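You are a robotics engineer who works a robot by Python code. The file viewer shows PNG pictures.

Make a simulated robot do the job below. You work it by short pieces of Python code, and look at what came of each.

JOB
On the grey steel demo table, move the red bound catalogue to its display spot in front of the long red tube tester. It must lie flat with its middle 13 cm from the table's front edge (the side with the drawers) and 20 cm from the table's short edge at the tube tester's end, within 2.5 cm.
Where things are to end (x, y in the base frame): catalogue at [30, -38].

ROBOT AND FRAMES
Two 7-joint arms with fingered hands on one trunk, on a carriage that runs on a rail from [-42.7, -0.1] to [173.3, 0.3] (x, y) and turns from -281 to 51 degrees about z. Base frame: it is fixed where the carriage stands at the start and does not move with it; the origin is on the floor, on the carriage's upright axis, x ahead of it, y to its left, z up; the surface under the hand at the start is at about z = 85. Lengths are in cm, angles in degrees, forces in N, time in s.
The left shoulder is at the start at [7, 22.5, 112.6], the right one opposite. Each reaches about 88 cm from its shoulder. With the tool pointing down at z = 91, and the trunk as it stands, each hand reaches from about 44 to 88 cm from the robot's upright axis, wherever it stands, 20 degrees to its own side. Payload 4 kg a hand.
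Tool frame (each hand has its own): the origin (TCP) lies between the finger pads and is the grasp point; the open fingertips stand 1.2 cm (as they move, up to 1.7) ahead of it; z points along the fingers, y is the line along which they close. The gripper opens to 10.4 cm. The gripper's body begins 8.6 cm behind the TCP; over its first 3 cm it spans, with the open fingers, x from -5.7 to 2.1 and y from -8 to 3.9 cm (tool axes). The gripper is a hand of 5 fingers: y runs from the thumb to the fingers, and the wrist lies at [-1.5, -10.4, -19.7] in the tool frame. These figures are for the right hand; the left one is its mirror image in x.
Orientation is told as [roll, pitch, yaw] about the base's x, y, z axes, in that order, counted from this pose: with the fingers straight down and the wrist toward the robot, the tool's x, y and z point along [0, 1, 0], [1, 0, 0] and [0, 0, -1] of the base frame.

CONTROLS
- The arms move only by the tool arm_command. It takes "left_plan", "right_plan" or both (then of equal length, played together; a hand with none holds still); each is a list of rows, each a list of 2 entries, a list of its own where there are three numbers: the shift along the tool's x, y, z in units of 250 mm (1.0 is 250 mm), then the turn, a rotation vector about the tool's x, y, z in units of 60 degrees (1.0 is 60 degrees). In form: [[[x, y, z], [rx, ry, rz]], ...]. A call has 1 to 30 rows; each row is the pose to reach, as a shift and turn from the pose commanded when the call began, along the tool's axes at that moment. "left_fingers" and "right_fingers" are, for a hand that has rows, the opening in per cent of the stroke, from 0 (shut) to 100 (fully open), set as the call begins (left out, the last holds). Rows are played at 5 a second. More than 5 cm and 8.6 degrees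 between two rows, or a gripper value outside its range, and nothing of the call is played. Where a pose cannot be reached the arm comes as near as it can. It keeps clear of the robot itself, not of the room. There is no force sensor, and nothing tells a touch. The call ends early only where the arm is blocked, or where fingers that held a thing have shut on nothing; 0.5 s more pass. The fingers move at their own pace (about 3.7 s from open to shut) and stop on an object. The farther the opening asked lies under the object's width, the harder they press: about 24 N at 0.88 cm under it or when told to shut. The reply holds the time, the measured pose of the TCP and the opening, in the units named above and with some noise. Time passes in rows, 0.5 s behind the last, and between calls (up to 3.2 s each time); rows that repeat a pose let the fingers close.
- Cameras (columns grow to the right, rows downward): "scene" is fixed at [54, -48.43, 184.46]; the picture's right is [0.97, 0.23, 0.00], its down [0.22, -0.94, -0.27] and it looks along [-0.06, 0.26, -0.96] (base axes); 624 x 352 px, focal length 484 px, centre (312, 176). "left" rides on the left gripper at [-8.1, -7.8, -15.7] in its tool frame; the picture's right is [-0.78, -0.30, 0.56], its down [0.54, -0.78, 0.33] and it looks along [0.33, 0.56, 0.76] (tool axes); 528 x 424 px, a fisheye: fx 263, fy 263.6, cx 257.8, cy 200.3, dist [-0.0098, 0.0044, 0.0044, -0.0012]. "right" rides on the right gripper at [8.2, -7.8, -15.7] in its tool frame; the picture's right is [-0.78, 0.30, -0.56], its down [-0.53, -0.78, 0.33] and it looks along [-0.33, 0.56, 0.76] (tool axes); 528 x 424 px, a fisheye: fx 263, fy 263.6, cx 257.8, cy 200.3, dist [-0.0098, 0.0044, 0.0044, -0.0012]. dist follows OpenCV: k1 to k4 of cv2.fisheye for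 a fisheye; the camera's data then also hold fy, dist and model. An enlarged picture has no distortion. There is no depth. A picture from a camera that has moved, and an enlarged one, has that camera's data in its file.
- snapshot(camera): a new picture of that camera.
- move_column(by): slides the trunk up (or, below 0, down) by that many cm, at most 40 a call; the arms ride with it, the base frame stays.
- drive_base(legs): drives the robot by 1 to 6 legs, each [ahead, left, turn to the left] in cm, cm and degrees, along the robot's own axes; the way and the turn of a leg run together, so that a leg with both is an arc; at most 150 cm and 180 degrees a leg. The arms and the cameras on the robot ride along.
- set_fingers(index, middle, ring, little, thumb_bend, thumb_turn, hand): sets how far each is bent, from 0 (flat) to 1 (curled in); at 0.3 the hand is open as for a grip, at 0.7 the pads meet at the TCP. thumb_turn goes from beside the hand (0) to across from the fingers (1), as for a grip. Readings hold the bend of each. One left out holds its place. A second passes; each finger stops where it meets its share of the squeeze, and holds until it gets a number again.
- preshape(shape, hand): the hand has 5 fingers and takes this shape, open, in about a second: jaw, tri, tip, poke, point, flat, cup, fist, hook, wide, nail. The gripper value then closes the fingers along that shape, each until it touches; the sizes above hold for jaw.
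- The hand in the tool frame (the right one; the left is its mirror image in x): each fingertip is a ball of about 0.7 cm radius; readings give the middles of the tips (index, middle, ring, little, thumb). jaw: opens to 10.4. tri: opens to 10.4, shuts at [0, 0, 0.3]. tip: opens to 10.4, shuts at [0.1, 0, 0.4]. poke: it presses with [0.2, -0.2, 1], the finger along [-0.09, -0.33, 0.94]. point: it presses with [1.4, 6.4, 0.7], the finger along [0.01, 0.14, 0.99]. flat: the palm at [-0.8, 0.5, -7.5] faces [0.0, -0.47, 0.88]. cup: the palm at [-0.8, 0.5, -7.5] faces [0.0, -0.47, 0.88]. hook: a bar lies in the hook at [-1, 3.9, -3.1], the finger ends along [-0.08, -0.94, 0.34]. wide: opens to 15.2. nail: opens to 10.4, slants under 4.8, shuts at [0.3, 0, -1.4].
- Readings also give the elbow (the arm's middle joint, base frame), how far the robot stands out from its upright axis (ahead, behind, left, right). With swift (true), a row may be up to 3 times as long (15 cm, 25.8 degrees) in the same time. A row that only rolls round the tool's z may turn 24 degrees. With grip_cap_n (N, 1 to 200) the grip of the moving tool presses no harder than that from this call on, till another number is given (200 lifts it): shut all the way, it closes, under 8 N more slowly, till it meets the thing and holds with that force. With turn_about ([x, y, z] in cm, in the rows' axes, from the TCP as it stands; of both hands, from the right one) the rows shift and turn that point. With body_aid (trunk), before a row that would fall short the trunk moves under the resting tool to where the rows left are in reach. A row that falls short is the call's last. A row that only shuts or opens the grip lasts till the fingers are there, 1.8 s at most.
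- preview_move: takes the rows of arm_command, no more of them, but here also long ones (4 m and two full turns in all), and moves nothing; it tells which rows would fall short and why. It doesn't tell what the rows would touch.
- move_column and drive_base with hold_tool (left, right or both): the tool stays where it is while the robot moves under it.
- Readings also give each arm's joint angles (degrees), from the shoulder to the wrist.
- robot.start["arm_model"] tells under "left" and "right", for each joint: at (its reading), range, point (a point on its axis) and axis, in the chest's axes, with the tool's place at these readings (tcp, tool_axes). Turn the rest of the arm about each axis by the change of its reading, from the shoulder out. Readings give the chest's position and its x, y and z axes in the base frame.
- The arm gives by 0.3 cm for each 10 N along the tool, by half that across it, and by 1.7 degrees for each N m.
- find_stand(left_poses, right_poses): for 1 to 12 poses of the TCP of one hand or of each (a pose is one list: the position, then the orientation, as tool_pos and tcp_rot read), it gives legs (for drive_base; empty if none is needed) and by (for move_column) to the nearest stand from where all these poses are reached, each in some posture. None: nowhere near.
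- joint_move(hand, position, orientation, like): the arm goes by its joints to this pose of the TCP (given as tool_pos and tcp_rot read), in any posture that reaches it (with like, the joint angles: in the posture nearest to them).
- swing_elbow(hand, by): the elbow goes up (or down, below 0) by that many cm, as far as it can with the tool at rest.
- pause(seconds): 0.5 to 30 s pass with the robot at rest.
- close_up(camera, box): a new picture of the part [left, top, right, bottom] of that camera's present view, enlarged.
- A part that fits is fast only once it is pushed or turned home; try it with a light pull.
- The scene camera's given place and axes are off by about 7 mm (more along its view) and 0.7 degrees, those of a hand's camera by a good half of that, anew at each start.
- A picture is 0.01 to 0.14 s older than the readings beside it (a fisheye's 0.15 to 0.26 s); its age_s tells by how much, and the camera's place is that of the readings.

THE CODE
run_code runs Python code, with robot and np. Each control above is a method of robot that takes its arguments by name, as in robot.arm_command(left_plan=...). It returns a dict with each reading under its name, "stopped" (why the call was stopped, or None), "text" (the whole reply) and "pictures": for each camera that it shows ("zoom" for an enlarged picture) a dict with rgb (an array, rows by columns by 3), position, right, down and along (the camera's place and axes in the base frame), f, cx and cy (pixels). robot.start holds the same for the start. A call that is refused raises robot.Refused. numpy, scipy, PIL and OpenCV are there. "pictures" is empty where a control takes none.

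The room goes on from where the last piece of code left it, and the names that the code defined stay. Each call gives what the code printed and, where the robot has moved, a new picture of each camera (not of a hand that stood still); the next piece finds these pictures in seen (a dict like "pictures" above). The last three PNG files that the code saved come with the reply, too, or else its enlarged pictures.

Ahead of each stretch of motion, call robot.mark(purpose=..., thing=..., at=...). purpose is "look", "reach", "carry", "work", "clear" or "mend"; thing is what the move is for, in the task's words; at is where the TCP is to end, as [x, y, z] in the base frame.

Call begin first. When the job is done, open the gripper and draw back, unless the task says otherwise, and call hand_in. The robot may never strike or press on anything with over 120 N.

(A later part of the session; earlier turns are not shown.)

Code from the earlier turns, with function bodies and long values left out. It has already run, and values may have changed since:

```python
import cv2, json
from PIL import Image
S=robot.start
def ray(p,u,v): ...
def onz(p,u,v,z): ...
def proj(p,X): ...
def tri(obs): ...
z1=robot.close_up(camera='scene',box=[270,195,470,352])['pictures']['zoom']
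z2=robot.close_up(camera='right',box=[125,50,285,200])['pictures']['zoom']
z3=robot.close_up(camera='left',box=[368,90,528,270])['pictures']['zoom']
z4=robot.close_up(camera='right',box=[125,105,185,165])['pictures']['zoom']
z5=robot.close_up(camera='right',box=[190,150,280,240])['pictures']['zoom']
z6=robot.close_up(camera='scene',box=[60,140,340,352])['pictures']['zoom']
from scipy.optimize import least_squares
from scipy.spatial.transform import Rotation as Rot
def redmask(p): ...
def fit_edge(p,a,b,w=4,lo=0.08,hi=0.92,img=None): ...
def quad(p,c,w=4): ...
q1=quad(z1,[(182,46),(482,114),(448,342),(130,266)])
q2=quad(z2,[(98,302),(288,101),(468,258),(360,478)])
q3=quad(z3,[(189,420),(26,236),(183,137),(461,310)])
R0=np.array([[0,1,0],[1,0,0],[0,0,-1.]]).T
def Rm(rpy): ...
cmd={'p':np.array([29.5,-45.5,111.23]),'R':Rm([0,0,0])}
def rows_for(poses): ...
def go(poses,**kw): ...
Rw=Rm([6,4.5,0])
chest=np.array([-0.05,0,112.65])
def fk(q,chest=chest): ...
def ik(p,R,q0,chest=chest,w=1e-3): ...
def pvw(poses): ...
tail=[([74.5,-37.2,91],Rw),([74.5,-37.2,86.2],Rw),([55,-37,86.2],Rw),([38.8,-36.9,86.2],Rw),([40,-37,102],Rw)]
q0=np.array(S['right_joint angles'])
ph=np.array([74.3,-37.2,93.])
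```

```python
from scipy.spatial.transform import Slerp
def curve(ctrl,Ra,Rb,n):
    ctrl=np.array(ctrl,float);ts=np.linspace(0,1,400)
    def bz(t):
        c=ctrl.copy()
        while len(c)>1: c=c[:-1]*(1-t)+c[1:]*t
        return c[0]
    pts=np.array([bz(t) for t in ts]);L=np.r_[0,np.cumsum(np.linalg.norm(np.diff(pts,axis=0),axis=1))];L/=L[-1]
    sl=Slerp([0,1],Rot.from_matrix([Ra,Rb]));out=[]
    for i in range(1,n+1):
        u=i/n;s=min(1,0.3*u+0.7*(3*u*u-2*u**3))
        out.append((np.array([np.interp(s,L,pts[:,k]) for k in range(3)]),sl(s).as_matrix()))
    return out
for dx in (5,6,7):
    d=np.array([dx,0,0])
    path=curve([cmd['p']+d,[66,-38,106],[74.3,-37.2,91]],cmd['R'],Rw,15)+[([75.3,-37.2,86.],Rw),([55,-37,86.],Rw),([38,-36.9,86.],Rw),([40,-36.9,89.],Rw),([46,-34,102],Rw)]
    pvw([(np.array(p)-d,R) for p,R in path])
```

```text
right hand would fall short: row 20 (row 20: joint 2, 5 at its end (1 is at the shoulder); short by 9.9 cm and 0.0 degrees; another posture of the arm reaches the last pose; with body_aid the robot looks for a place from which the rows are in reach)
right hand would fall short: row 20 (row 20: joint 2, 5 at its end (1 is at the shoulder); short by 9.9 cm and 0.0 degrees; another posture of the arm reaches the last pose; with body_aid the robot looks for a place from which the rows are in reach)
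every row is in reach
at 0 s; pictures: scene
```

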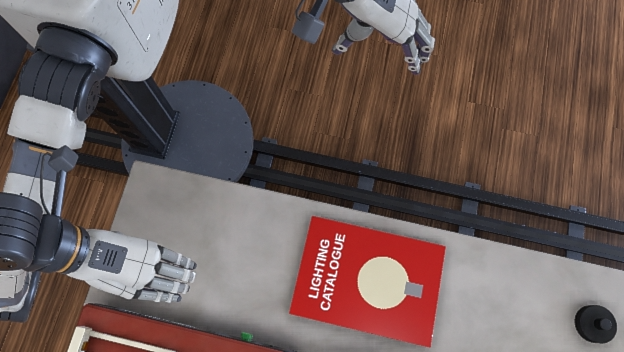

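```python
for dx,h in ((0,6),(0,10),(0,14),(7,0),(7,10),(7,15),(7,20),(12,20)):
    d=np.array([dx,0,h])
    a=curve([cmd['p']+d,[60,-38,100],[74.3,-37.2,91]],cmd['R'],Rw,15)
    b=[([74.8,-37.2,86.],Rw),([55,-37,86.],Rw),([38,-36.9,86.],Rw),([40,-36.9,89.],Rw),([44,-36,102],Rw)]
    print('---',dx,h)
    pvw([(np.array(p)-d,R) for p,R in a+b])
    pvw([(np.array(p)-d,R) for p,R in a+[([84+dx,-37.2,91],Rw)]])
```

```text
--- 0 6
right hand would fall short: row 14, 15, 16, 17, 20 (row 14: joint 1, 2 at its end (1 is at the shoulder); short by 2.1 cm and 0.0 degrees; another posture of the arm reaches the last pose; with body_aid the robot looks for a place from which the rows are in reach)
right hand would fall short: row 14, 15, 16 (row 14: joint 1, 2 at its end (1 is at the shoulder); short by 2.1 cm and 0.0 degrees; no clear posture reaches the last pose from here; with body_aid the robot looks for a place from which the rows are in reach)
--- 0 10
right hand would fall short: row 13, 14, 15, 16, 17 (row 13: joint 1, 2 at its end (1 is at the shoulder); short by 1.6 cm and 0.0 degrees; another posture of the arm reaches the last pose; with body_aid the robot looks for a place from which the rows are in reach)
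right hand would fall short: row 13, 14, 15, 16 (row 13: joint 1, 2 at its end (1 is at the shoulder); short by 1.6 cm and 0.0 degrees; no clear posture reaches the last pose from here; with body_aid the robot looks for a place from which the rows are in reach)
--- 0 14
right hand would fall short: row 12, 13, 14, 15, 16, 17 (row 12: joint 1, 2 at its end (1 is at the shoulder); short by 0.5 cm and 0.0 degrees; another posture of the arm reaches the last pose; with body_aid the robot looks for a place from which the rows are in reach)
right hand would fall short: row 12, 13, 14, 15, 16 (row 12: joint 1, 2 at its end (1 is at the shoulder); short by 0.5 cm and 0.0 degrees; no clear posture reaches the last pose from here; with body_aid the robot looks for a place from which the rows are in reach)
--- 7 0
every row is in reach
right hand would fall short: row 16 (row 16: joint 1, 2 at its end (1 is at the shoulder); short by 11.0 cm and 0.0 degrees; no clear posture reaches the last pose from here; with body_aid the robot looks for a place from which the rows are in reach)
--- 7 10
right hand would fall short: row 16, 17 (row 16: joint 1, 2 at its end (1 is at the shoulder); short by 5.1 cm and 0.0 degrees; another posture of the arm reaches the last pose; with body_aid the robot looks for a place from which the rows are in reach)
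right hand would fall short: row 16 (row 16: joint 1, 2 at its end (1 is at the shoulder); short by 16.8 cm and 0.0 degrees; no clear posture reaches the last pose from here; with body_aid the robot looks for a place from which the rows are in reach)
--- 7 15
right hand would fall short: row 13, 14, 15, 16, 17 (row 13: joint 1 at its end (1 is at the shoulder); short by 0.5 cm and 0.0 degrees; another posture of the arm reaches the last pose; with body_aid the robot looks for a place from which the rows are in reach)
right hand would fall short: row 13, 14, 15, 16 (row 13: joint 1 at its end (1 is at the shoulder); short by 0.5 cm and 0.0 degrees; no clear posture reaches the last pose from here; with body_aid the robot looks for a place from which the rows are in reach)
--- 7 20
right hand would fall short: row 13, 14, 15, 16, 17, 18 (row 13: joint 1, 2 at its end (1 is at the shoulder); short by 3.6 cm and 0.0 degrees; another posture of the arm reaches the last pose; with body_aid the robot looks for a place from which the rows are in reach)
right hand would fall short: row 13, 14, 15, 16 (row 13: joint 1, 2 at its end (1 is at the shoulder); short by 3.6 cm and 0.0 degrees; no clear posture reaches the last pose from here; with body_aid the robot looks for a place from which the rows are in reach)
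--- 12 20
right hand would fall short: row 13, 14, 15, 16, 17, 18 (row 13: joint 1 at its end (1 is at the shoulder); short by 1.8 cm and 0.0 degrees; another posture of the arm reaches the last pose; with body_aid the robot looks for a place from which the rows are in reach)
right hand would fall short: row 13, 14, 15, 16 (row 13: joint 1 at its end (1 is at the shoulder); short by 1.8 cm and 0.0 degrees; no clear posture reaches the last pose from here; with body_aid the robot looks for a place from which the rows are in reach)
at 0 s; pictures: scene
```

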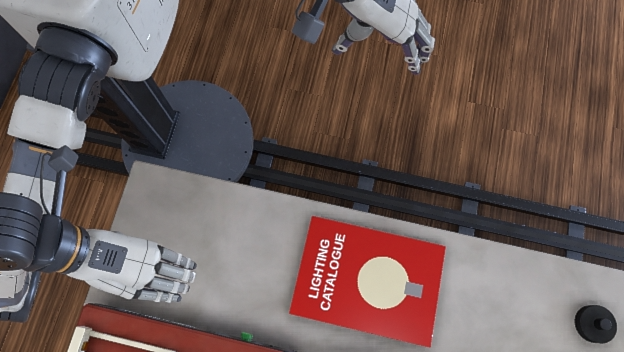

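```python
def sim(q,poses,ch,every=3):
    for i,(p,R) in enumerate(poses):
        q,e=ik(np.array(p),R,q,ch)
        if i%every==0 or i==len(poses)-1: print('  ',np.round(p),q.round(0),round(e,2),fk(q,ch)[2][3].round(0))
    return q
pull=[(np.array([x,-37,86.1]),Rw) for x in np.linspace(74.3,38.5,16)]+[(np.array([38.5+i*.8,-37,86.1+i*2.5]),Rw) for i in range(1,7)]
print('1');sim(q0,curve([cmd['p']+[7,0,0],[60,-38,100],[74.3,-37.2,91]],cmd['R'],Rw,15)+pull,chest+[7,0,0])
print('2');ch=chest+[0,0,6];qh,e=ik(ph,Rw,np.array([72,39,-62,49,70,-61,8.]),ch);print(qh,e)
for s in np.linspace(0,1,9):
    p,R,pts=fk(q0+s*(qh-q0),ch);print('  ',p.round(0),'elbow',pts[3].round(0))
sim(qh,pull,ch)
z7=robot.close_up(camera='right',box=[165,300,290,424])['pictures']['zoom']
z8=robot.close_up(camera='scene',box=[0,190,200,352])['pictures']['zoom']
```

```text
1
   [ 38. -45. 111.] [ -15.   71.   73.  127.   93. -113.   21.] 0.0 [ 12. -55. 103.]
   [ 44. -43. 107.] [-20.  76.  61. 126.  87. -98.  24.] 0.0 [ 13. -56. 106.]
   [ 54. -41. 103.] [-30.  91.  47. 117.  84. -73.  31.] 0.0 [ 16. -56. 114.]
   [ 64. -38.  97.] [-47. 111.  45. 101.  89. -51.  33.] 0.0 [ 25. -54. 121.]
   [ 72. -37.  93.] [-62. 125.  48.  83.  98. -42.  27.] 0.0 [ 33. -50. 121.]
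   [ 74. -37.  86.] [-66. 136.  34.  75. 115. -27.  20.] 0.0 [ 38. -45. 121.]
   [ 67. -37.  86.] [-52. 132.  20.  93. 101. -20.  36.] 0.0 [ 33. -48. 125.]
   [ 60. -37.  86.] [-40. 126.   9. 109.  80. -20.  54.] 0.0 [ 28. -50. 127.]
   [ 53. -37.  86.] [-23. 115.  -5. 122.  66. -26.  61.] 0.0 [ 21. -53. 125.]
   [ 46. -37.  86.] [ -1. 117. -30. 134.  53. -24.  69.] 0.0 [ 16. -53. 127.]
   [ 38. -37.  86.] [ 17. 122. -55. 143.  39. -21.  77.] 0.0 [ 10. -52. 129.]
   [ 41. -37.  94.] [  4. 145. -39. 142.  54.  -3.  79.] 0.0 [ 13. -43. 140.]
   [ 43. -37. 101.] [ 26. 133. -31. 136. 111. -34.  27.] 0.0 [  6. -48. 134.]
2
[ 72.9   39.25 -61.63  50.1   70.06 -61.46   8.67] 8.304958997227025e-06
   [ 29. -46. 117.] elbow [  5. -55. 109.]
   [ 35. -46. 115.] elbow [  7. -54. 107.]
   [ 41. -47. 112.] elbow [ 10. -53. 105.]
   [ 48. -45. 108.] elbow [ 14. -52. 103.]
   [ 54. -43. 103.] elbow [ 18. -50. 103.]
   [ 60. -39.  99.] elbow [ 22. -49. 103.]
   [ 66. -36.  96.] elbow [ 27. -47. 105.]
   [ 70. -35.  93.] elbow [ 30. -45. 108.]
   [ 74. -37.  93.] elbow [ 33. -43. 111.]
   [ 74. -37.  86.] [ 67.  37. -62.  45.  70. -54.   6.] 0.0 [ 33. -41. 109.]
   [ 67. -37.  86.] [ 60.  51. -62.  72.  67. -55.  21.] 0.0 [ 27. -48. 108.]
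   [ 60. -37.  86.] [ 54.  63. -62.  91.  64. -54.  31.] 0.0 [ 21. -52. 109.]
   [ 53. -37.  86.] [ 49.  74. -63. 106.  61. -50.  39.] 0.0 [ 16. -55. 112.]
   [ 46. -37.  86.] [ 44.  86. -65. 119.  57. -45.  47.] 0.0 [ 11. -56. 116.]
   [ 38. -37.  86.] [ 41.  97. -71. 130.  48. -37.  57.] 0.0 [  6. -56. 121.]
   [ 41. -37.  94.] [ 47.  98. -60. 131.  67. -47.  46.] 0.0 [  5. -56. 122.]
   [ 43. -37. 101.] [ 54.  95. -50. 127.  80. -62.  39.] 0.0 [  7. -57. 120.]
at 0 s; pictures: 042_zoom.png, 043_zoom.png
```

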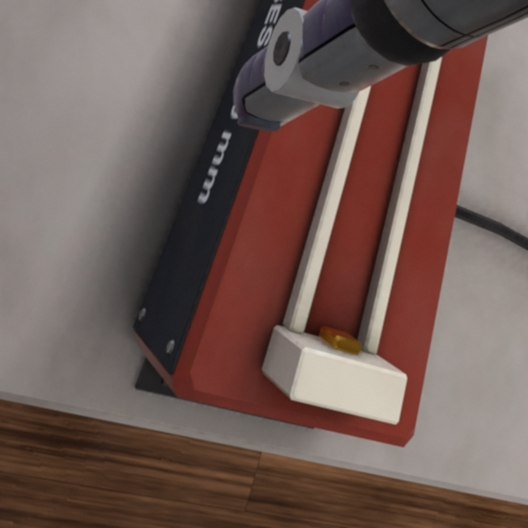

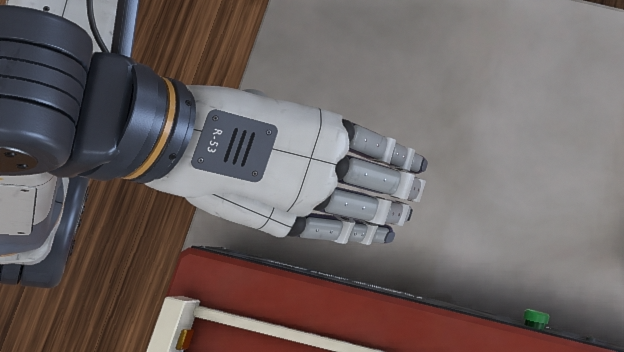

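```python
robot.mark(purpose='reach',thing='red bound catalogue',at=[74.0,-37.2,86.3])
r=robot.move_column(by=7);print(r['stopped'],r['chest position'],r['right_tool_pos'])
qh,e=ik(ph,Rw,np.array([72,39,-64,49,72,-60,8.]),chest+[0,0,7]);print(qh,e)
r=robot.joint_move(hand='right',position=ph.tolist(),orientation=[6,4.5,0],like=qh.tolist());print(r['text'])
cmd['p']=ph.copy();cmd['R']=Rw
```

```text
None [0.12, 0.06, 119.53] [29.64, -45.48, 118.0]
[ 72.86  39.35 -63.79  49.64  71.47 -59.72   8.69] 7.811731783643107e-06
t: 6.0
left_tool_pos: [55.72, -10.23, 128.36]
left_tcp_rot: [0.0, 0.0, 0.1]
left_finger_gap: 10.36
left_shape: jaw
left_bend: [0.3, 0.3, 0.3, 0.3, 0.3, 0.97]
left_fingertips: [[-0.57, 5.85, 0.27], [1.08, 5.92, 0.45], [2.86, 5.95, 0.07], [4.23, 5.7, -1.94], [0.02, -5.89, 0.17]]
left_joint angles: [120.4, -1.0, -80.3, 67.8, -99.9, 96.6, -112.3]
left_elbow: [36.0, 19.76, 136.91]
right_tool_pos: [74.37, -37.1, 92.96]
right_tcp_rot: [6.2, 4.7, 0.1]
right_finger_gap: 10.39
right_shape: jaw
right_bend: [0.3, 0.3, 0.3, 0.3, 0.3, 0.97]
right_fingertips: [[0.55, 5.85, 0.31], [-1.17, 6.0, 0.41], [-2.82, 5.88, -0.04], [-4.3, 5.68, -1.95], [0.01, -5.87, 0.23]]
right_joint angles: [71.8, 38.8, -60.4, 49.4, 69.6, -61.2, 8.0]
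right_elbow: [33.67, -42.18, 111.98]
trunk travel left (down, up): [-69.1, 24.9]
robot x, y, heading: [-0.42, -0.14, 0.0]
stands out: [195.3, 64.7, 28.1, 50.0]
chest position: [0.08, 0.07, 119.49]
chest axes: [[1.0, 0.0, 0.0], [0.0, 1.0, 0.0001], [0.0, -0.0001, 1.0]]
at 6 s; pictures: scene, right, left
```

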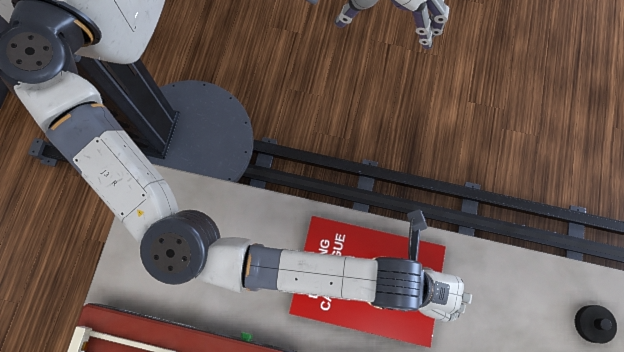

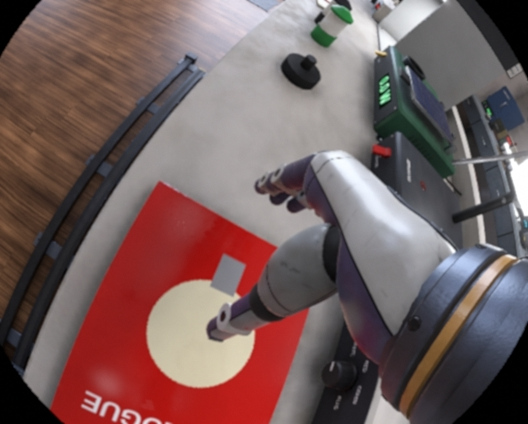

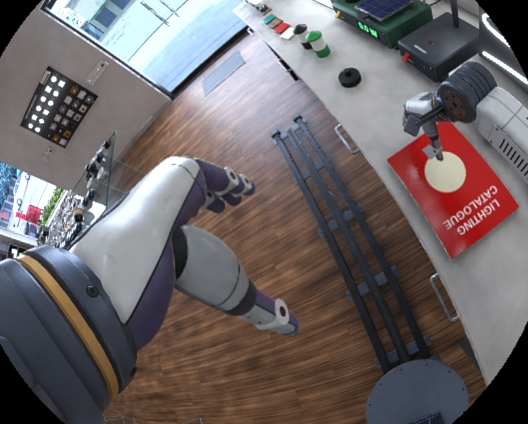

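```python
H=dict(seen);rh=r
y1=robot.close_up(camera='right',box=[135,155,315,345])['pictures']['zoom']
y2=robot.close_up(camera='left',box=[380,90,490,200])['pictures']['zoom']
y3=robot.close_up(camera='left',box=[375,110,528,265])['pictures']['zoom']
for n,z in (('a',y1),('b',y2),('c',z2)):
    im=Image.fromarray(z['rgb']).resize((1056,1056),Image.LANCZOS);a=np.array(im)
    if n!='c':
        Rr=Rm(rh['right_tcp_rot'])
        for t in rh['right_fingertips']:
            X=np.array(rh['right_tool_pos'])+Rr@t;u=proj(z,X)*2;rad=2*z['f']*.7/((X-z['position'])@z['along'])
            cv2.circle(a,tuple(int(round(x)) for x in u),int(rad),(0,255,0),1)
    Image.fromarray(a).save(n+'.png')
```

```text
at 6 s; pictures: a.png, b.png, c.png
```

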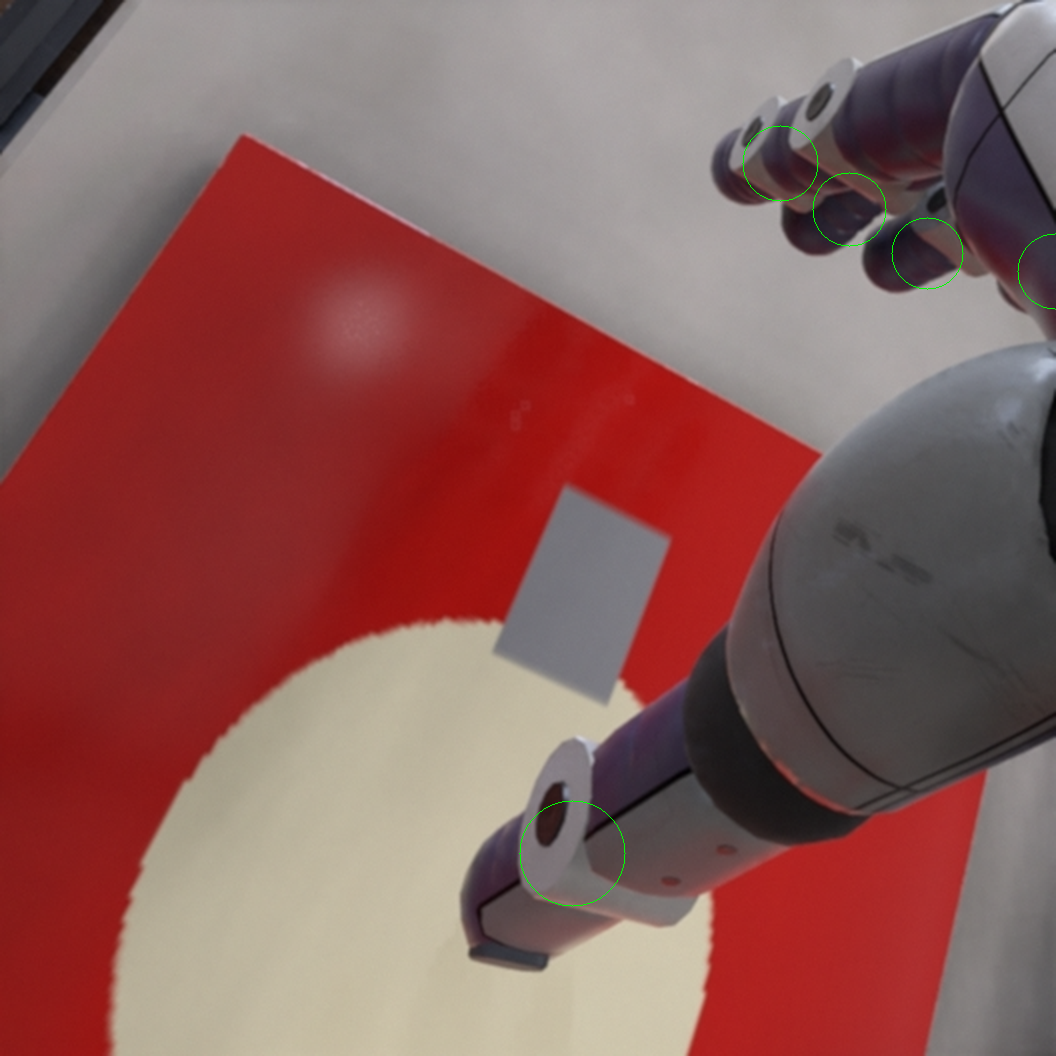

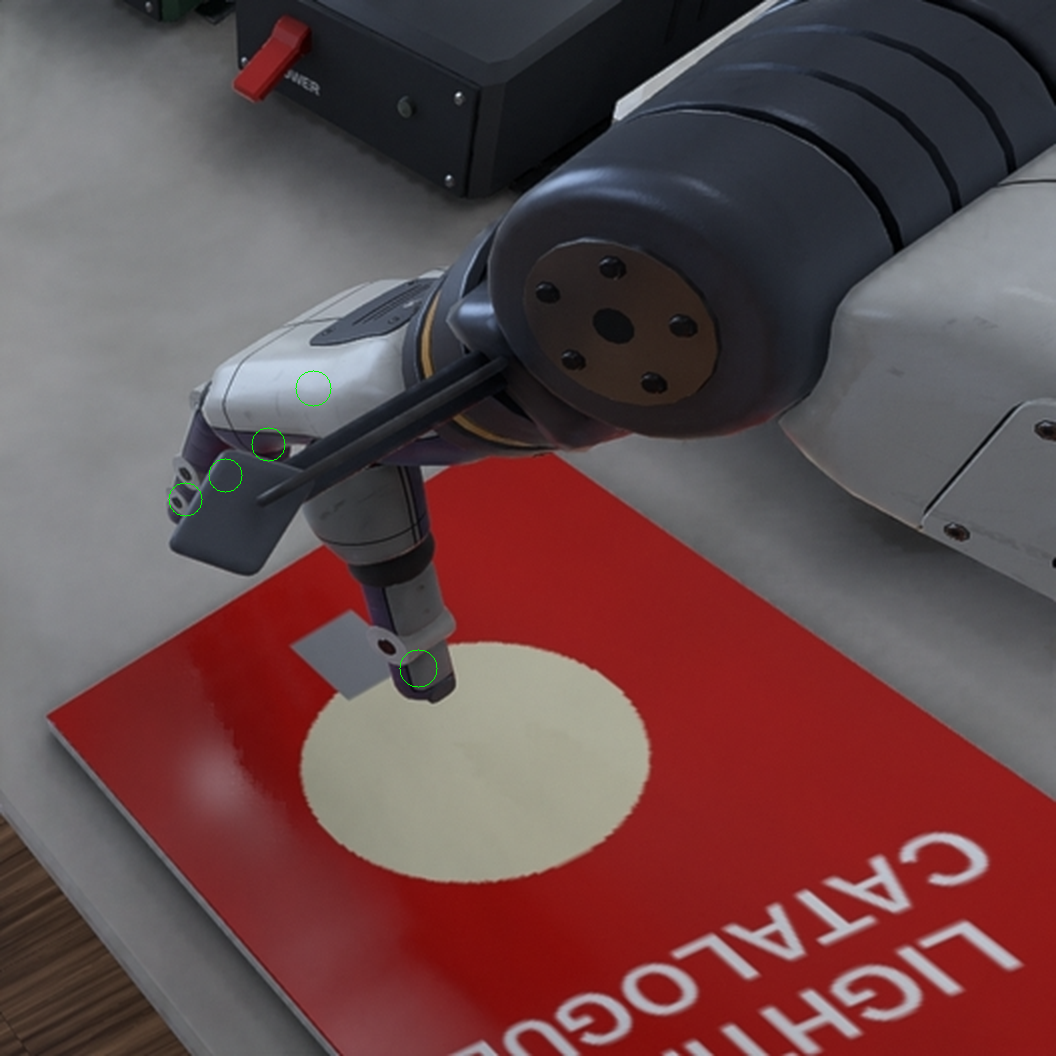

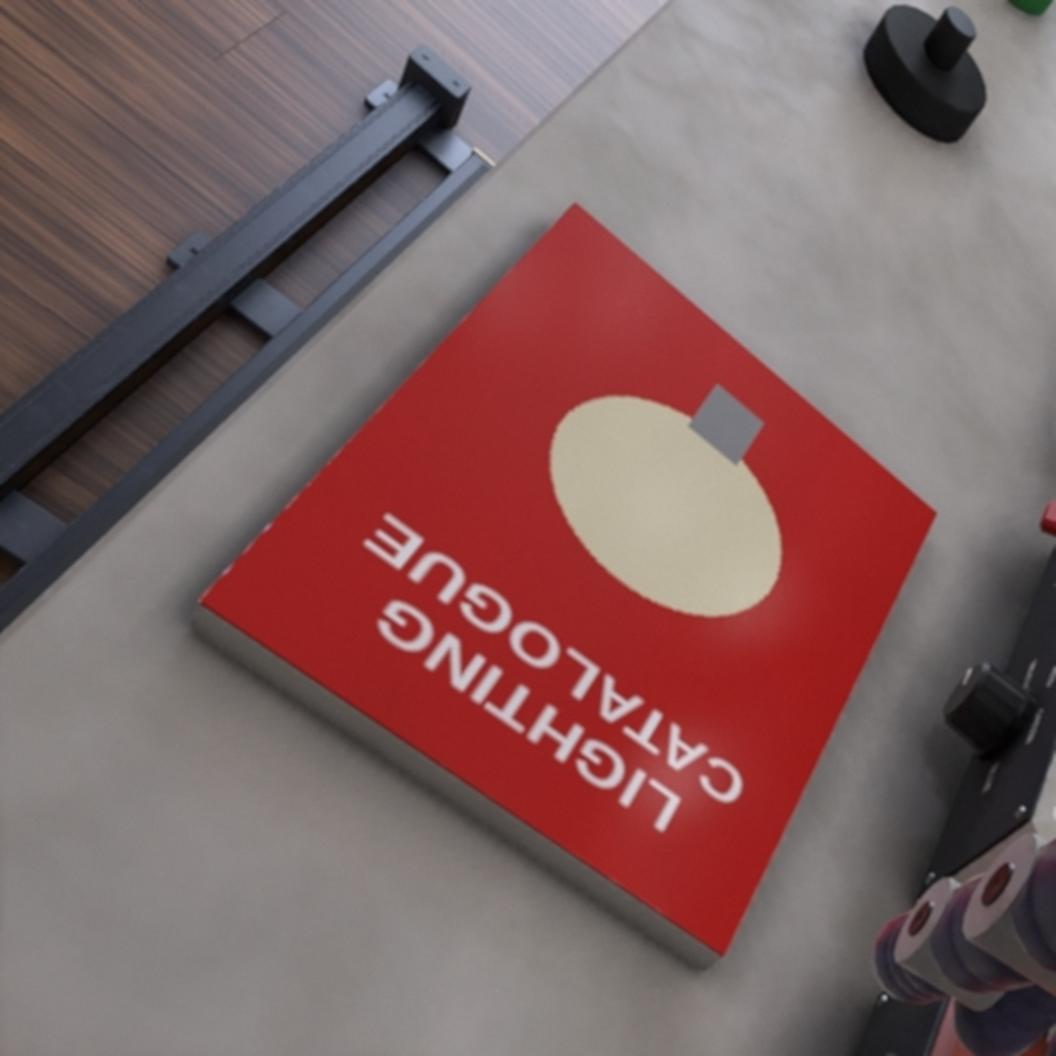

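```python
def adj(p,d):
    B=np.array([p['right'],p['down'],p['along']],float).T
    B2=B@Rot.from_rotvec(d[3:],degrees=True).as_matrix();o=dict(p)
    o['position']=np.array(p['position'])+B@d[:3];o['right'],o['down'],o['along']=B2.T;return o
obs=[]
for i in range(4):
    obs+= [(0,z1,i,q1[i]),(1,z2,i,q2[i]),(2,z3,i,q3[i])]
h=lambda *a:np.array(a)/2+.25
obs+=[(1,y1,1,h(243,132)),(2,y2,1,h(46,717)),(1,z4,0,h(322,427)),(1,z5,3,h(441,429))]
for i,(a,b) in enumerate(zip([(566,484),(671,538),(608,706),(493,652)],[(718,384),(764,424),(737,465),(689,425)])):
    obs+=[(1,y1,4+i,h(*a)),(1,z2,4+i,h(*b))]
obs+=[(2,y2,4,h(290,648)),(2,y2,5,h(351,609)),(2,y2,7,h(349,700))]
Rr=Rm(rh['right_tcp_rot']);TP=[np.array(rh['right_tool_pos'])+Rr@t for t in rh['right_fingertips']]
tipobs=[(1,y1,0,h(749,166)),(1,y1,1,h(817,218)),(1,y1,2,h(897,257)),(2,y2,4,h(422,675))]
def res(x,wt):
    D=x[:18].reshape(3,6);z=x[18];XY=x[19:].reshape(-1,2);e=[]
    for c,p,i,uv in obs:
        X=np.r_[XY[i],z];e+=list((proj(adj(p,D[c]),X)-uv)/(0.6+p['f']*0.0015))
    for c,p,i,uv in tipobs:
        e+=list(wt*(proj(adj(p,D[c]),TP[i])-uv)/p['f']*np.linalg.norm(TP[i]-p['position'])/.2)
    e+=list((D/np.array([[.6]*2+[1]+[.5]*3,[.3]*3+[.3]*3,[.3]*3+[.3]*3])).ravel());return np.array(e)
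x0=np.r_[np.zeros(18),85.9,np.array([[50,-28],[78,-28],[78,-48],[50,-48],[75,-37],[75,-40],[72,-40],[72,-37]]).ravel()]
for wt in (0,1):
    s=least_squares(res,x0,args=(wt,));cov=np.linalg.inv(s.jac.T@s.jac)
    print(wt,s.cost,'z',s.x[18],cov[18,18]**.5);print(s.x[:18].reshape(3,6));print(s.x[19:].reshape(-1,2)[:4].tolist(),s.x[19:27].reshape(-1,2).mean(0))
    D=s.x[:18].reshape(3,6);zt=s.x[18]-1.55
    print('corner',onz(adj(z6,D[0]),203,33.5,zt),'front',onz(adj(z4,D[1]),0,335/2,zt),'short',onz(adj(z7,D[1]),0,400,zt),onz(adj(z7,D[1]),528,498,zt))
```

```text
0 7.575375901470312 z 86.04383052861277 0.2760515462475286
[[ 0.34 -0.41  0.21  0.52  0.43 -0.06]
 [ 0.2   0.09  0.33  0.29  0.02  0.05]
 [-0.17  0.14 -0.24 -0.13 -0.14 -0.14]]
[[50.413330102078326, -28.26679813716252], [78.37854719768579, -28.124363745299004], [78.42142341001937, -48.24422272056041], [50.43588139986882, -48.2872443382904]] [ 64.41 -38.23]
corner [ 10.09 -24.88  84.49] front [ 49.91 -24.7   84.49] short [ 10.08 -50.42  84.49] [ 10.53 -85.03  84.49]
1 8.97114942920102 z 86.24794809972843 0.2292633053842931
[[ 0.38 -0.35  0.04  0.44  0.48 -0.07]
 [ 0.51 -0.02  0.33  0.28  0.05  0.04]
 [-0.18 -0.03 -0.29 -0.03 -0.09 -0.26]]
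[[50.59790193474793, -28.4732018250129], [78.55757712644728, -28.34098840187334], [78.61768116418926, -48.45322451030452], [50.63014116959467, -48.49120857386039]] [ 64.6  -38.44]
corner [ 10.35 -25.11  84.7 ] front [ 50.09 -24.91  84.7 ] short [ 10.26 -50.63  84.7 ] [ 10.7  -85.28  84.7 ]
at 6 s; pictures: none, as the robot has not moved
```

```python
Dc=D.copy()
r=go(curve([cmd['p'],[74.2,-37.3,88],[73.85,-37.3,86.48]],Rw,Rw,6))
y4=robot.close_up(camera='right',box=[135,155,315,345])['pictures']['zoom']
y5=robot.close_up(camera='left',box=[380,110,470,200])['pictures']['zoom']
```

```text
stopped: None
t 7.6
right_tool_pos [73.93, -37.09, 86.69]
right_tcp_rot [6.3, 4.8, 0.2]
right_bend [0.3, 0.3, 0.3, 0.3, 0.29, 0.97]
right_fingertips [[0.55, 5.85, 0.31], [-1.17, 6.0, 0.41], [-2.82, 5.88, -0.04], [-4.3, 5.68, -1.95], [0.02, -6.06, 0.13]]
right_joint angles [66.2, 37.0, -59.5, 46.2, 69.1, -55.2, 5.7]
right_elbow [33.06, -41.48, 109.2]
chest position [0.01, -0.07, 119.48]
at 8 s; pictures: scene, right, 051_zoom.png, 052_zoom.png
```

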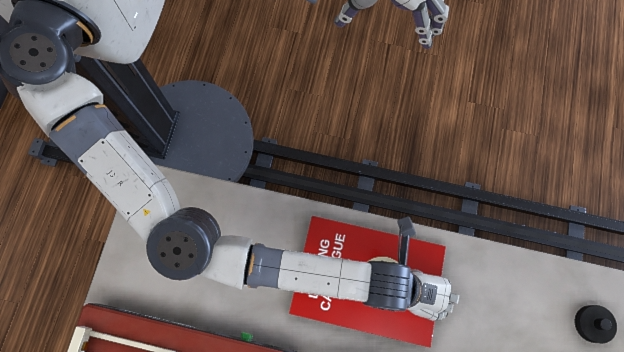

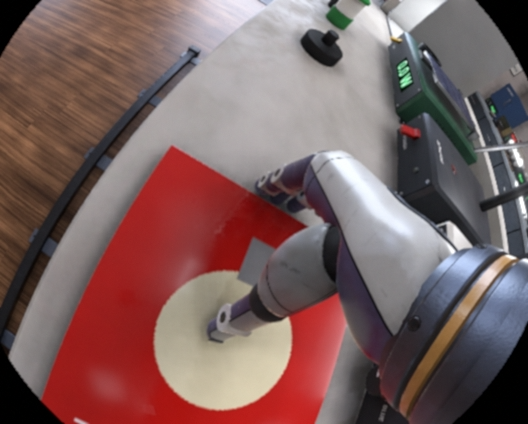

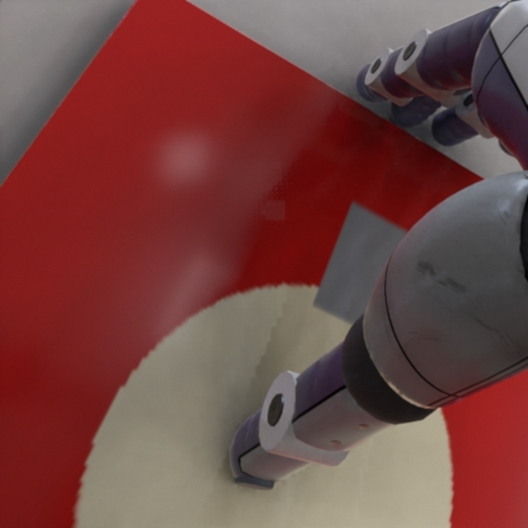

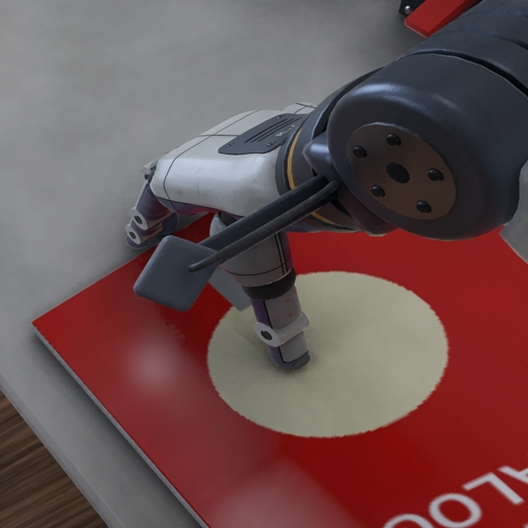

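```python
robot.mark(purpose='carry',thing='red bound catalogue',at=[39.1,-36.9,86.5])
r=go(curve([cmd['p'],[59,-37.15,86.48]],Rw,Rw,10))
def book(p,cam,guess,z=86.25):
    pp=adj(p,Dc[cam]);c=[proj(pp,[guess[0]+a,guess[1]+b,z])-.5 for a,b in ((-14,10),(14,10),(14,-10),(-14,-10))]
    return pp,c
y6=robot.close_up(camera='scene',box=[190,180,410,352])['pictures']['zoom']
pp,c=book(y6,0,[r['right_tool_pos'][0]-8.9,-38.2]);a=np.array(Image.fromarray(y6['rgb']).resize((1248,704),Image.LANCZOS))
for u in c: cv2.circle(a,tuple(int(round(2*x+.5)) for x in u),4,(0,255,0),1)
Image.fromarray(a).save('a.png')
```

```text
stopped: None
t 10.0
right_tool_pos [59.14, -37.08, 86.95]
right_tcp_rot [6.1, 4.6, 0.0]
right_bend [0.31, 0.3, 0.3, 0.3, 0.37, 0.97]
right_fingertips [[0.6, 5.63, 0.29], [-1.17, 6.0, 0.41], [-2.83, 6.0, -0.05], [-4.3, 5.68, -1.95], [0.02, -5.66, 0.05]]
right_joint angles [51.7, 63.8, -59.8, 92.2, 63.5, -54.2, 30.6]
right_elbow [20.43, -52.15, 109.98]
chest position [0.01, -0.08, 119.51]
at 10 s; pictures: scene, right, a.png
```

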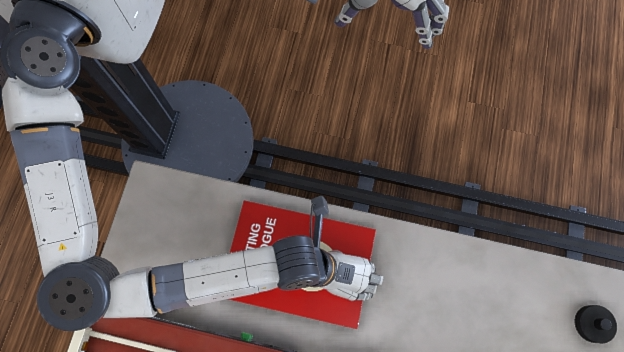

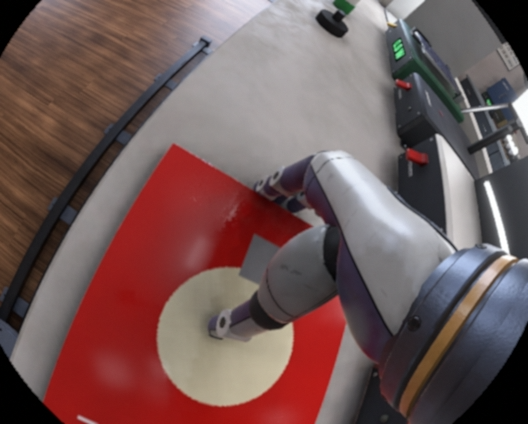

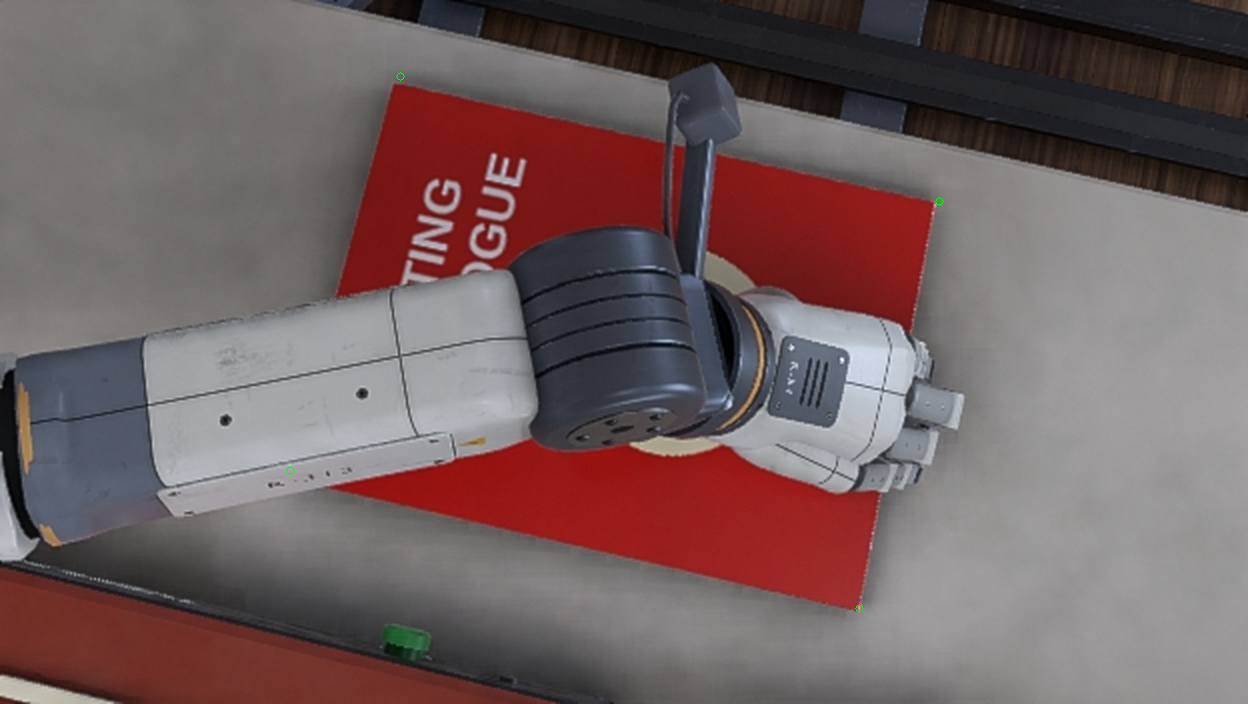

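```python
X=np.array([onz(pp,u/2,v/2,86.25) for u,v in ((394,83),(936,202),(859,611))]);c0=(X[0]+X[2])/2;print(X,c0)
tgt=cmd['p']+[30.1-c0[0],-38.0-c0[1],0.08]
r=go(curve([cmd['p'],tgt],Rw,Rw,13))
y7=robot.close_up(camera='scene',box=[70,145,310,345])['pictures']['zoom']
pp,c=book(y7,0,[30.1,-38.0]);a=np.array(Image.fromarray(y7['rgb']).resize((1248,704),Image.LANCZOS))
for u in c: cv2.circle(a,tuple(int(round(2*x+.5)) for x in u),4,(0,255,0),1)
Image.fromarray(a).save('a.png')
up=curve([cmd['p'],cmd['p']+[1,0,8],cmd['p']+[3,0,19]],Rw,Rw,8);pvw(up)
```

```text
[[ 36.01 -28.58  86.25]
 [ 64.05 -28.25  86.25]
 [ 64.25 -48.29  86.25]] [ 50.13 -38.43  86.25]
stopped: None
t 15.6
right_tool_pos [39.23, -36.67, 86.92]
right_tcp_rot [5.9, 4.9, 0.2]
right_bend [0.29, 0.3, 0.3, 0.3, 0.38, 0.97]
right_fingertips [[0.56, 5.88, 0.16], [-1.17, 6.0, 0.41], [-2.83, 6.0, -0.05], [-4.3, 5.68, -1.95], [0.08, -5.57, 0.08]]
right_joint angles [34.3, 95.8, -63.7, 129.3, 49.4, -38.1, 56.5]
right_elbow [6.8, -56.64, 121.25]
chest position [0.06, -0.07, 119.5]
every row is in reach
at 17 s; pictures: scene, right, a.png
```

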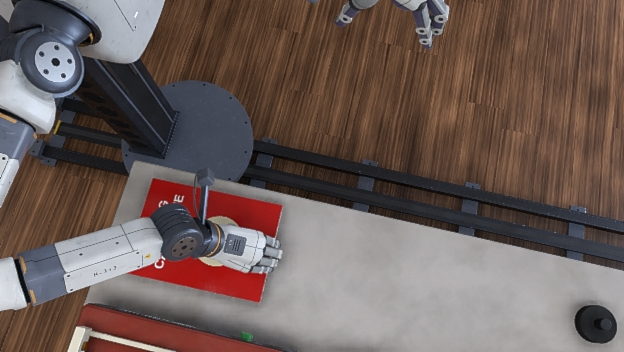

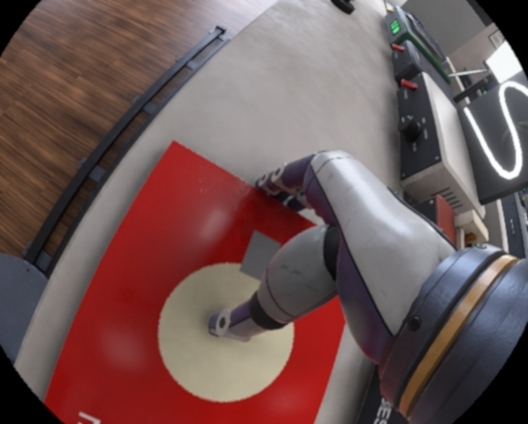

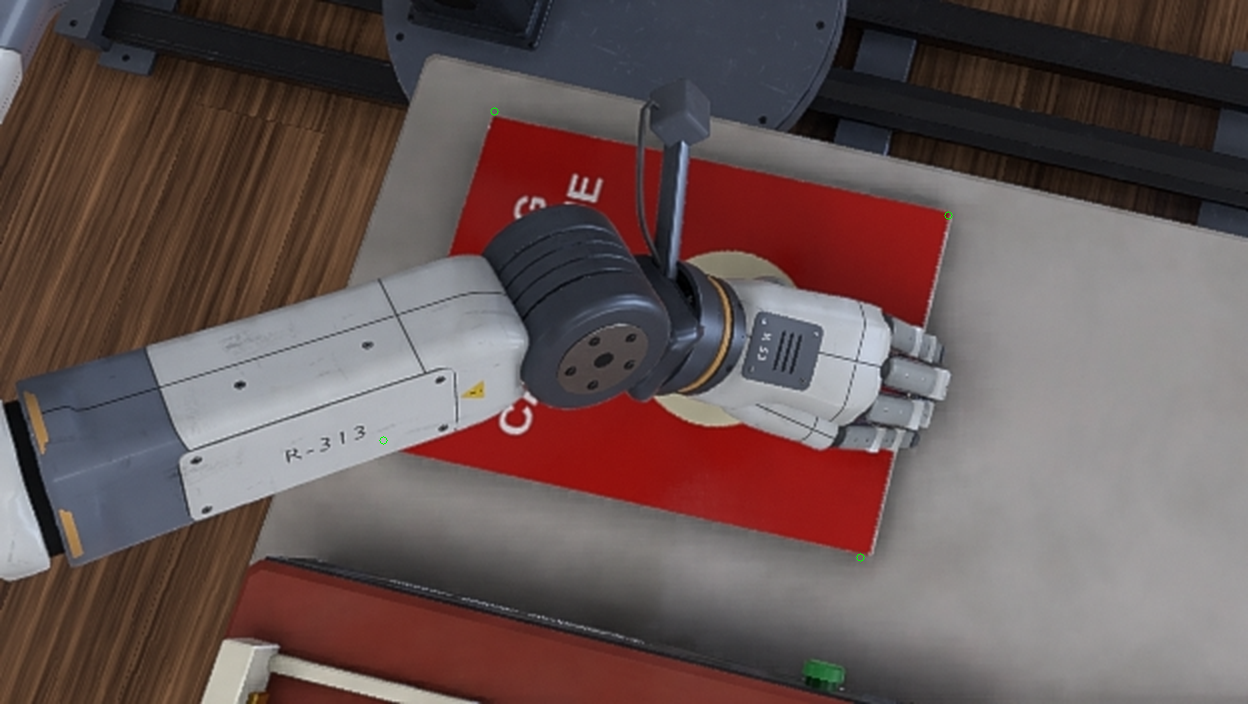

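```python
robot.mark(purpose='clear',thing='red bound catalogue',at=up[-1][0].round(1).tolist())
r=go(up,right_fingers=100)
y8=robot.close_up(camera='scene',box=[70,145,310,345])['pictures']['zoom']
pp,c=book(y8,0,[30.2,-38.0])
Lf=fit_edge(y8,c[0],c[1],5,.55,.95);Lf0=fit_edge(y8,c[0],c[1],5,.03,.25)
Ln=fit_edge(y8,c[0],c[3],5,.05,.35);Lfar=fit_edge(y8,c[1],c[2],7,.75,.96);Lb=fit_edge(y8,c[2],c[3],6,.05,.8)
def ix(a,b): x=np.cross(a,b);return x[:2]/x[2]+.5
A=onz(pp,*ix(Lf0,Ln),86.25);B=onz(pp,*ix(Lfar,Lb),86.25);mid=(A+B)/2
co=onz(pp,429/2,54/2,84.7);fe=onz(pp,1247/2,237/2,84.7);se=onz(pp,250/2,556/2,84.7)
def dist(p,a,b): d=(b-a)[:2]/np.linalg.norm((b-a)[:2]);v=(p-a)[:2];return abs(d[0]*v[1]-d[1]*v[0])
print(A,B,'middle',mid,'from front',dist(mid,co,fe),'from short edge',dist(mid,co,se),r['right_finger_gap'])
```

```text
stopped: None
t 19.2
right_tool_pos [41.89, -36.73, 105.64]
right_tcp_rot [6.0, 4.5, 0.1]
right_bend [0.33, 0.3, 0.3, 0.3, 0.34, 0.97]
right_fingertips [[0.61, 5.41, 0.38], [-1.17, 6.0, 0.41], [-2.83, 6.0, -0.05], [-4.3, 5.68, -1.95], [-0.03, -5.99, 0.24]]
right_joint angles [50.3, 97.5, -40.1, 128.8, 85.6, -65.4, 38.7]
right_elbow [5.83, -56.26, 122.82]
chest position [0.04, -0.04, 119.51]
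[ 16.09 -27.13  86.25] [ 44.46 -47.78  86.25] middle [ 30.28 -37.46  86.25] from front 12.441898263205054 from short edge 19.888662585800922 9.76
at 20 s; pictures: scene, right, 062_zoom.png
```

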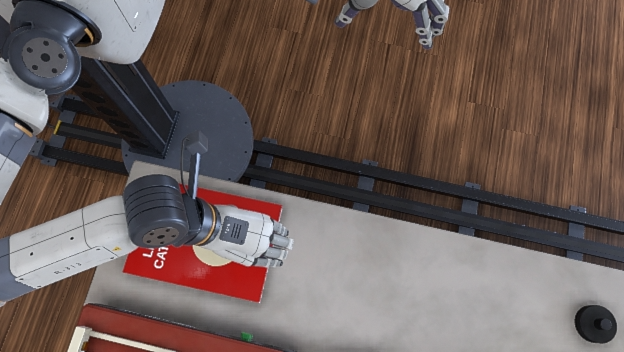

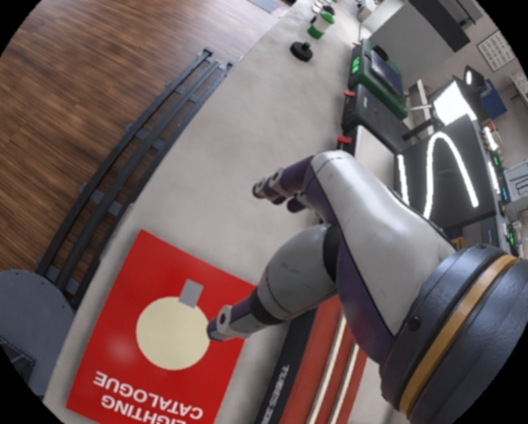

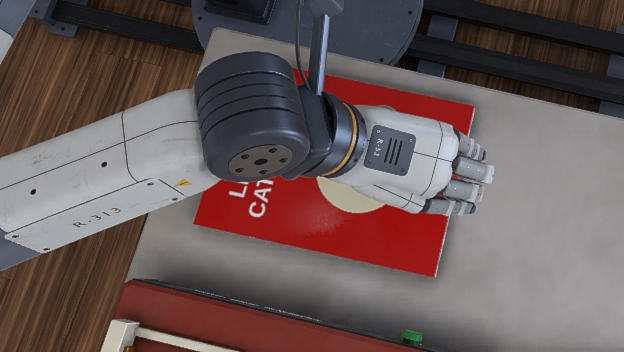

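```python
A=onz(pp,474.5,106.5,86.25);B=onz(pp,192.5,223.5,86.25);mid=(A+B)/2
print(A,B,'middle',mid,'from front',dist(mid,co,fe),'from short edge',dist(mid,co,se))
pr=adj(seen['right'],Dc[1]);print(onz(pr,141,229,86.25),onz(pr,65,407,86.25))
```

```text
[ 44.09 -27.81  86.25] [ 16.32 -48.29  86.25] middle [ 30.2  -38.05  86.25] from front 13.035325191833042 from short edge 19.81844920717214
[ 43.97 -27.63  86.25] [ 15.9  -28.17  86.25]
at 20 s; pictures: none, as the robot has not moved
```

Request:
hand_in()

```text
Handed in.
```

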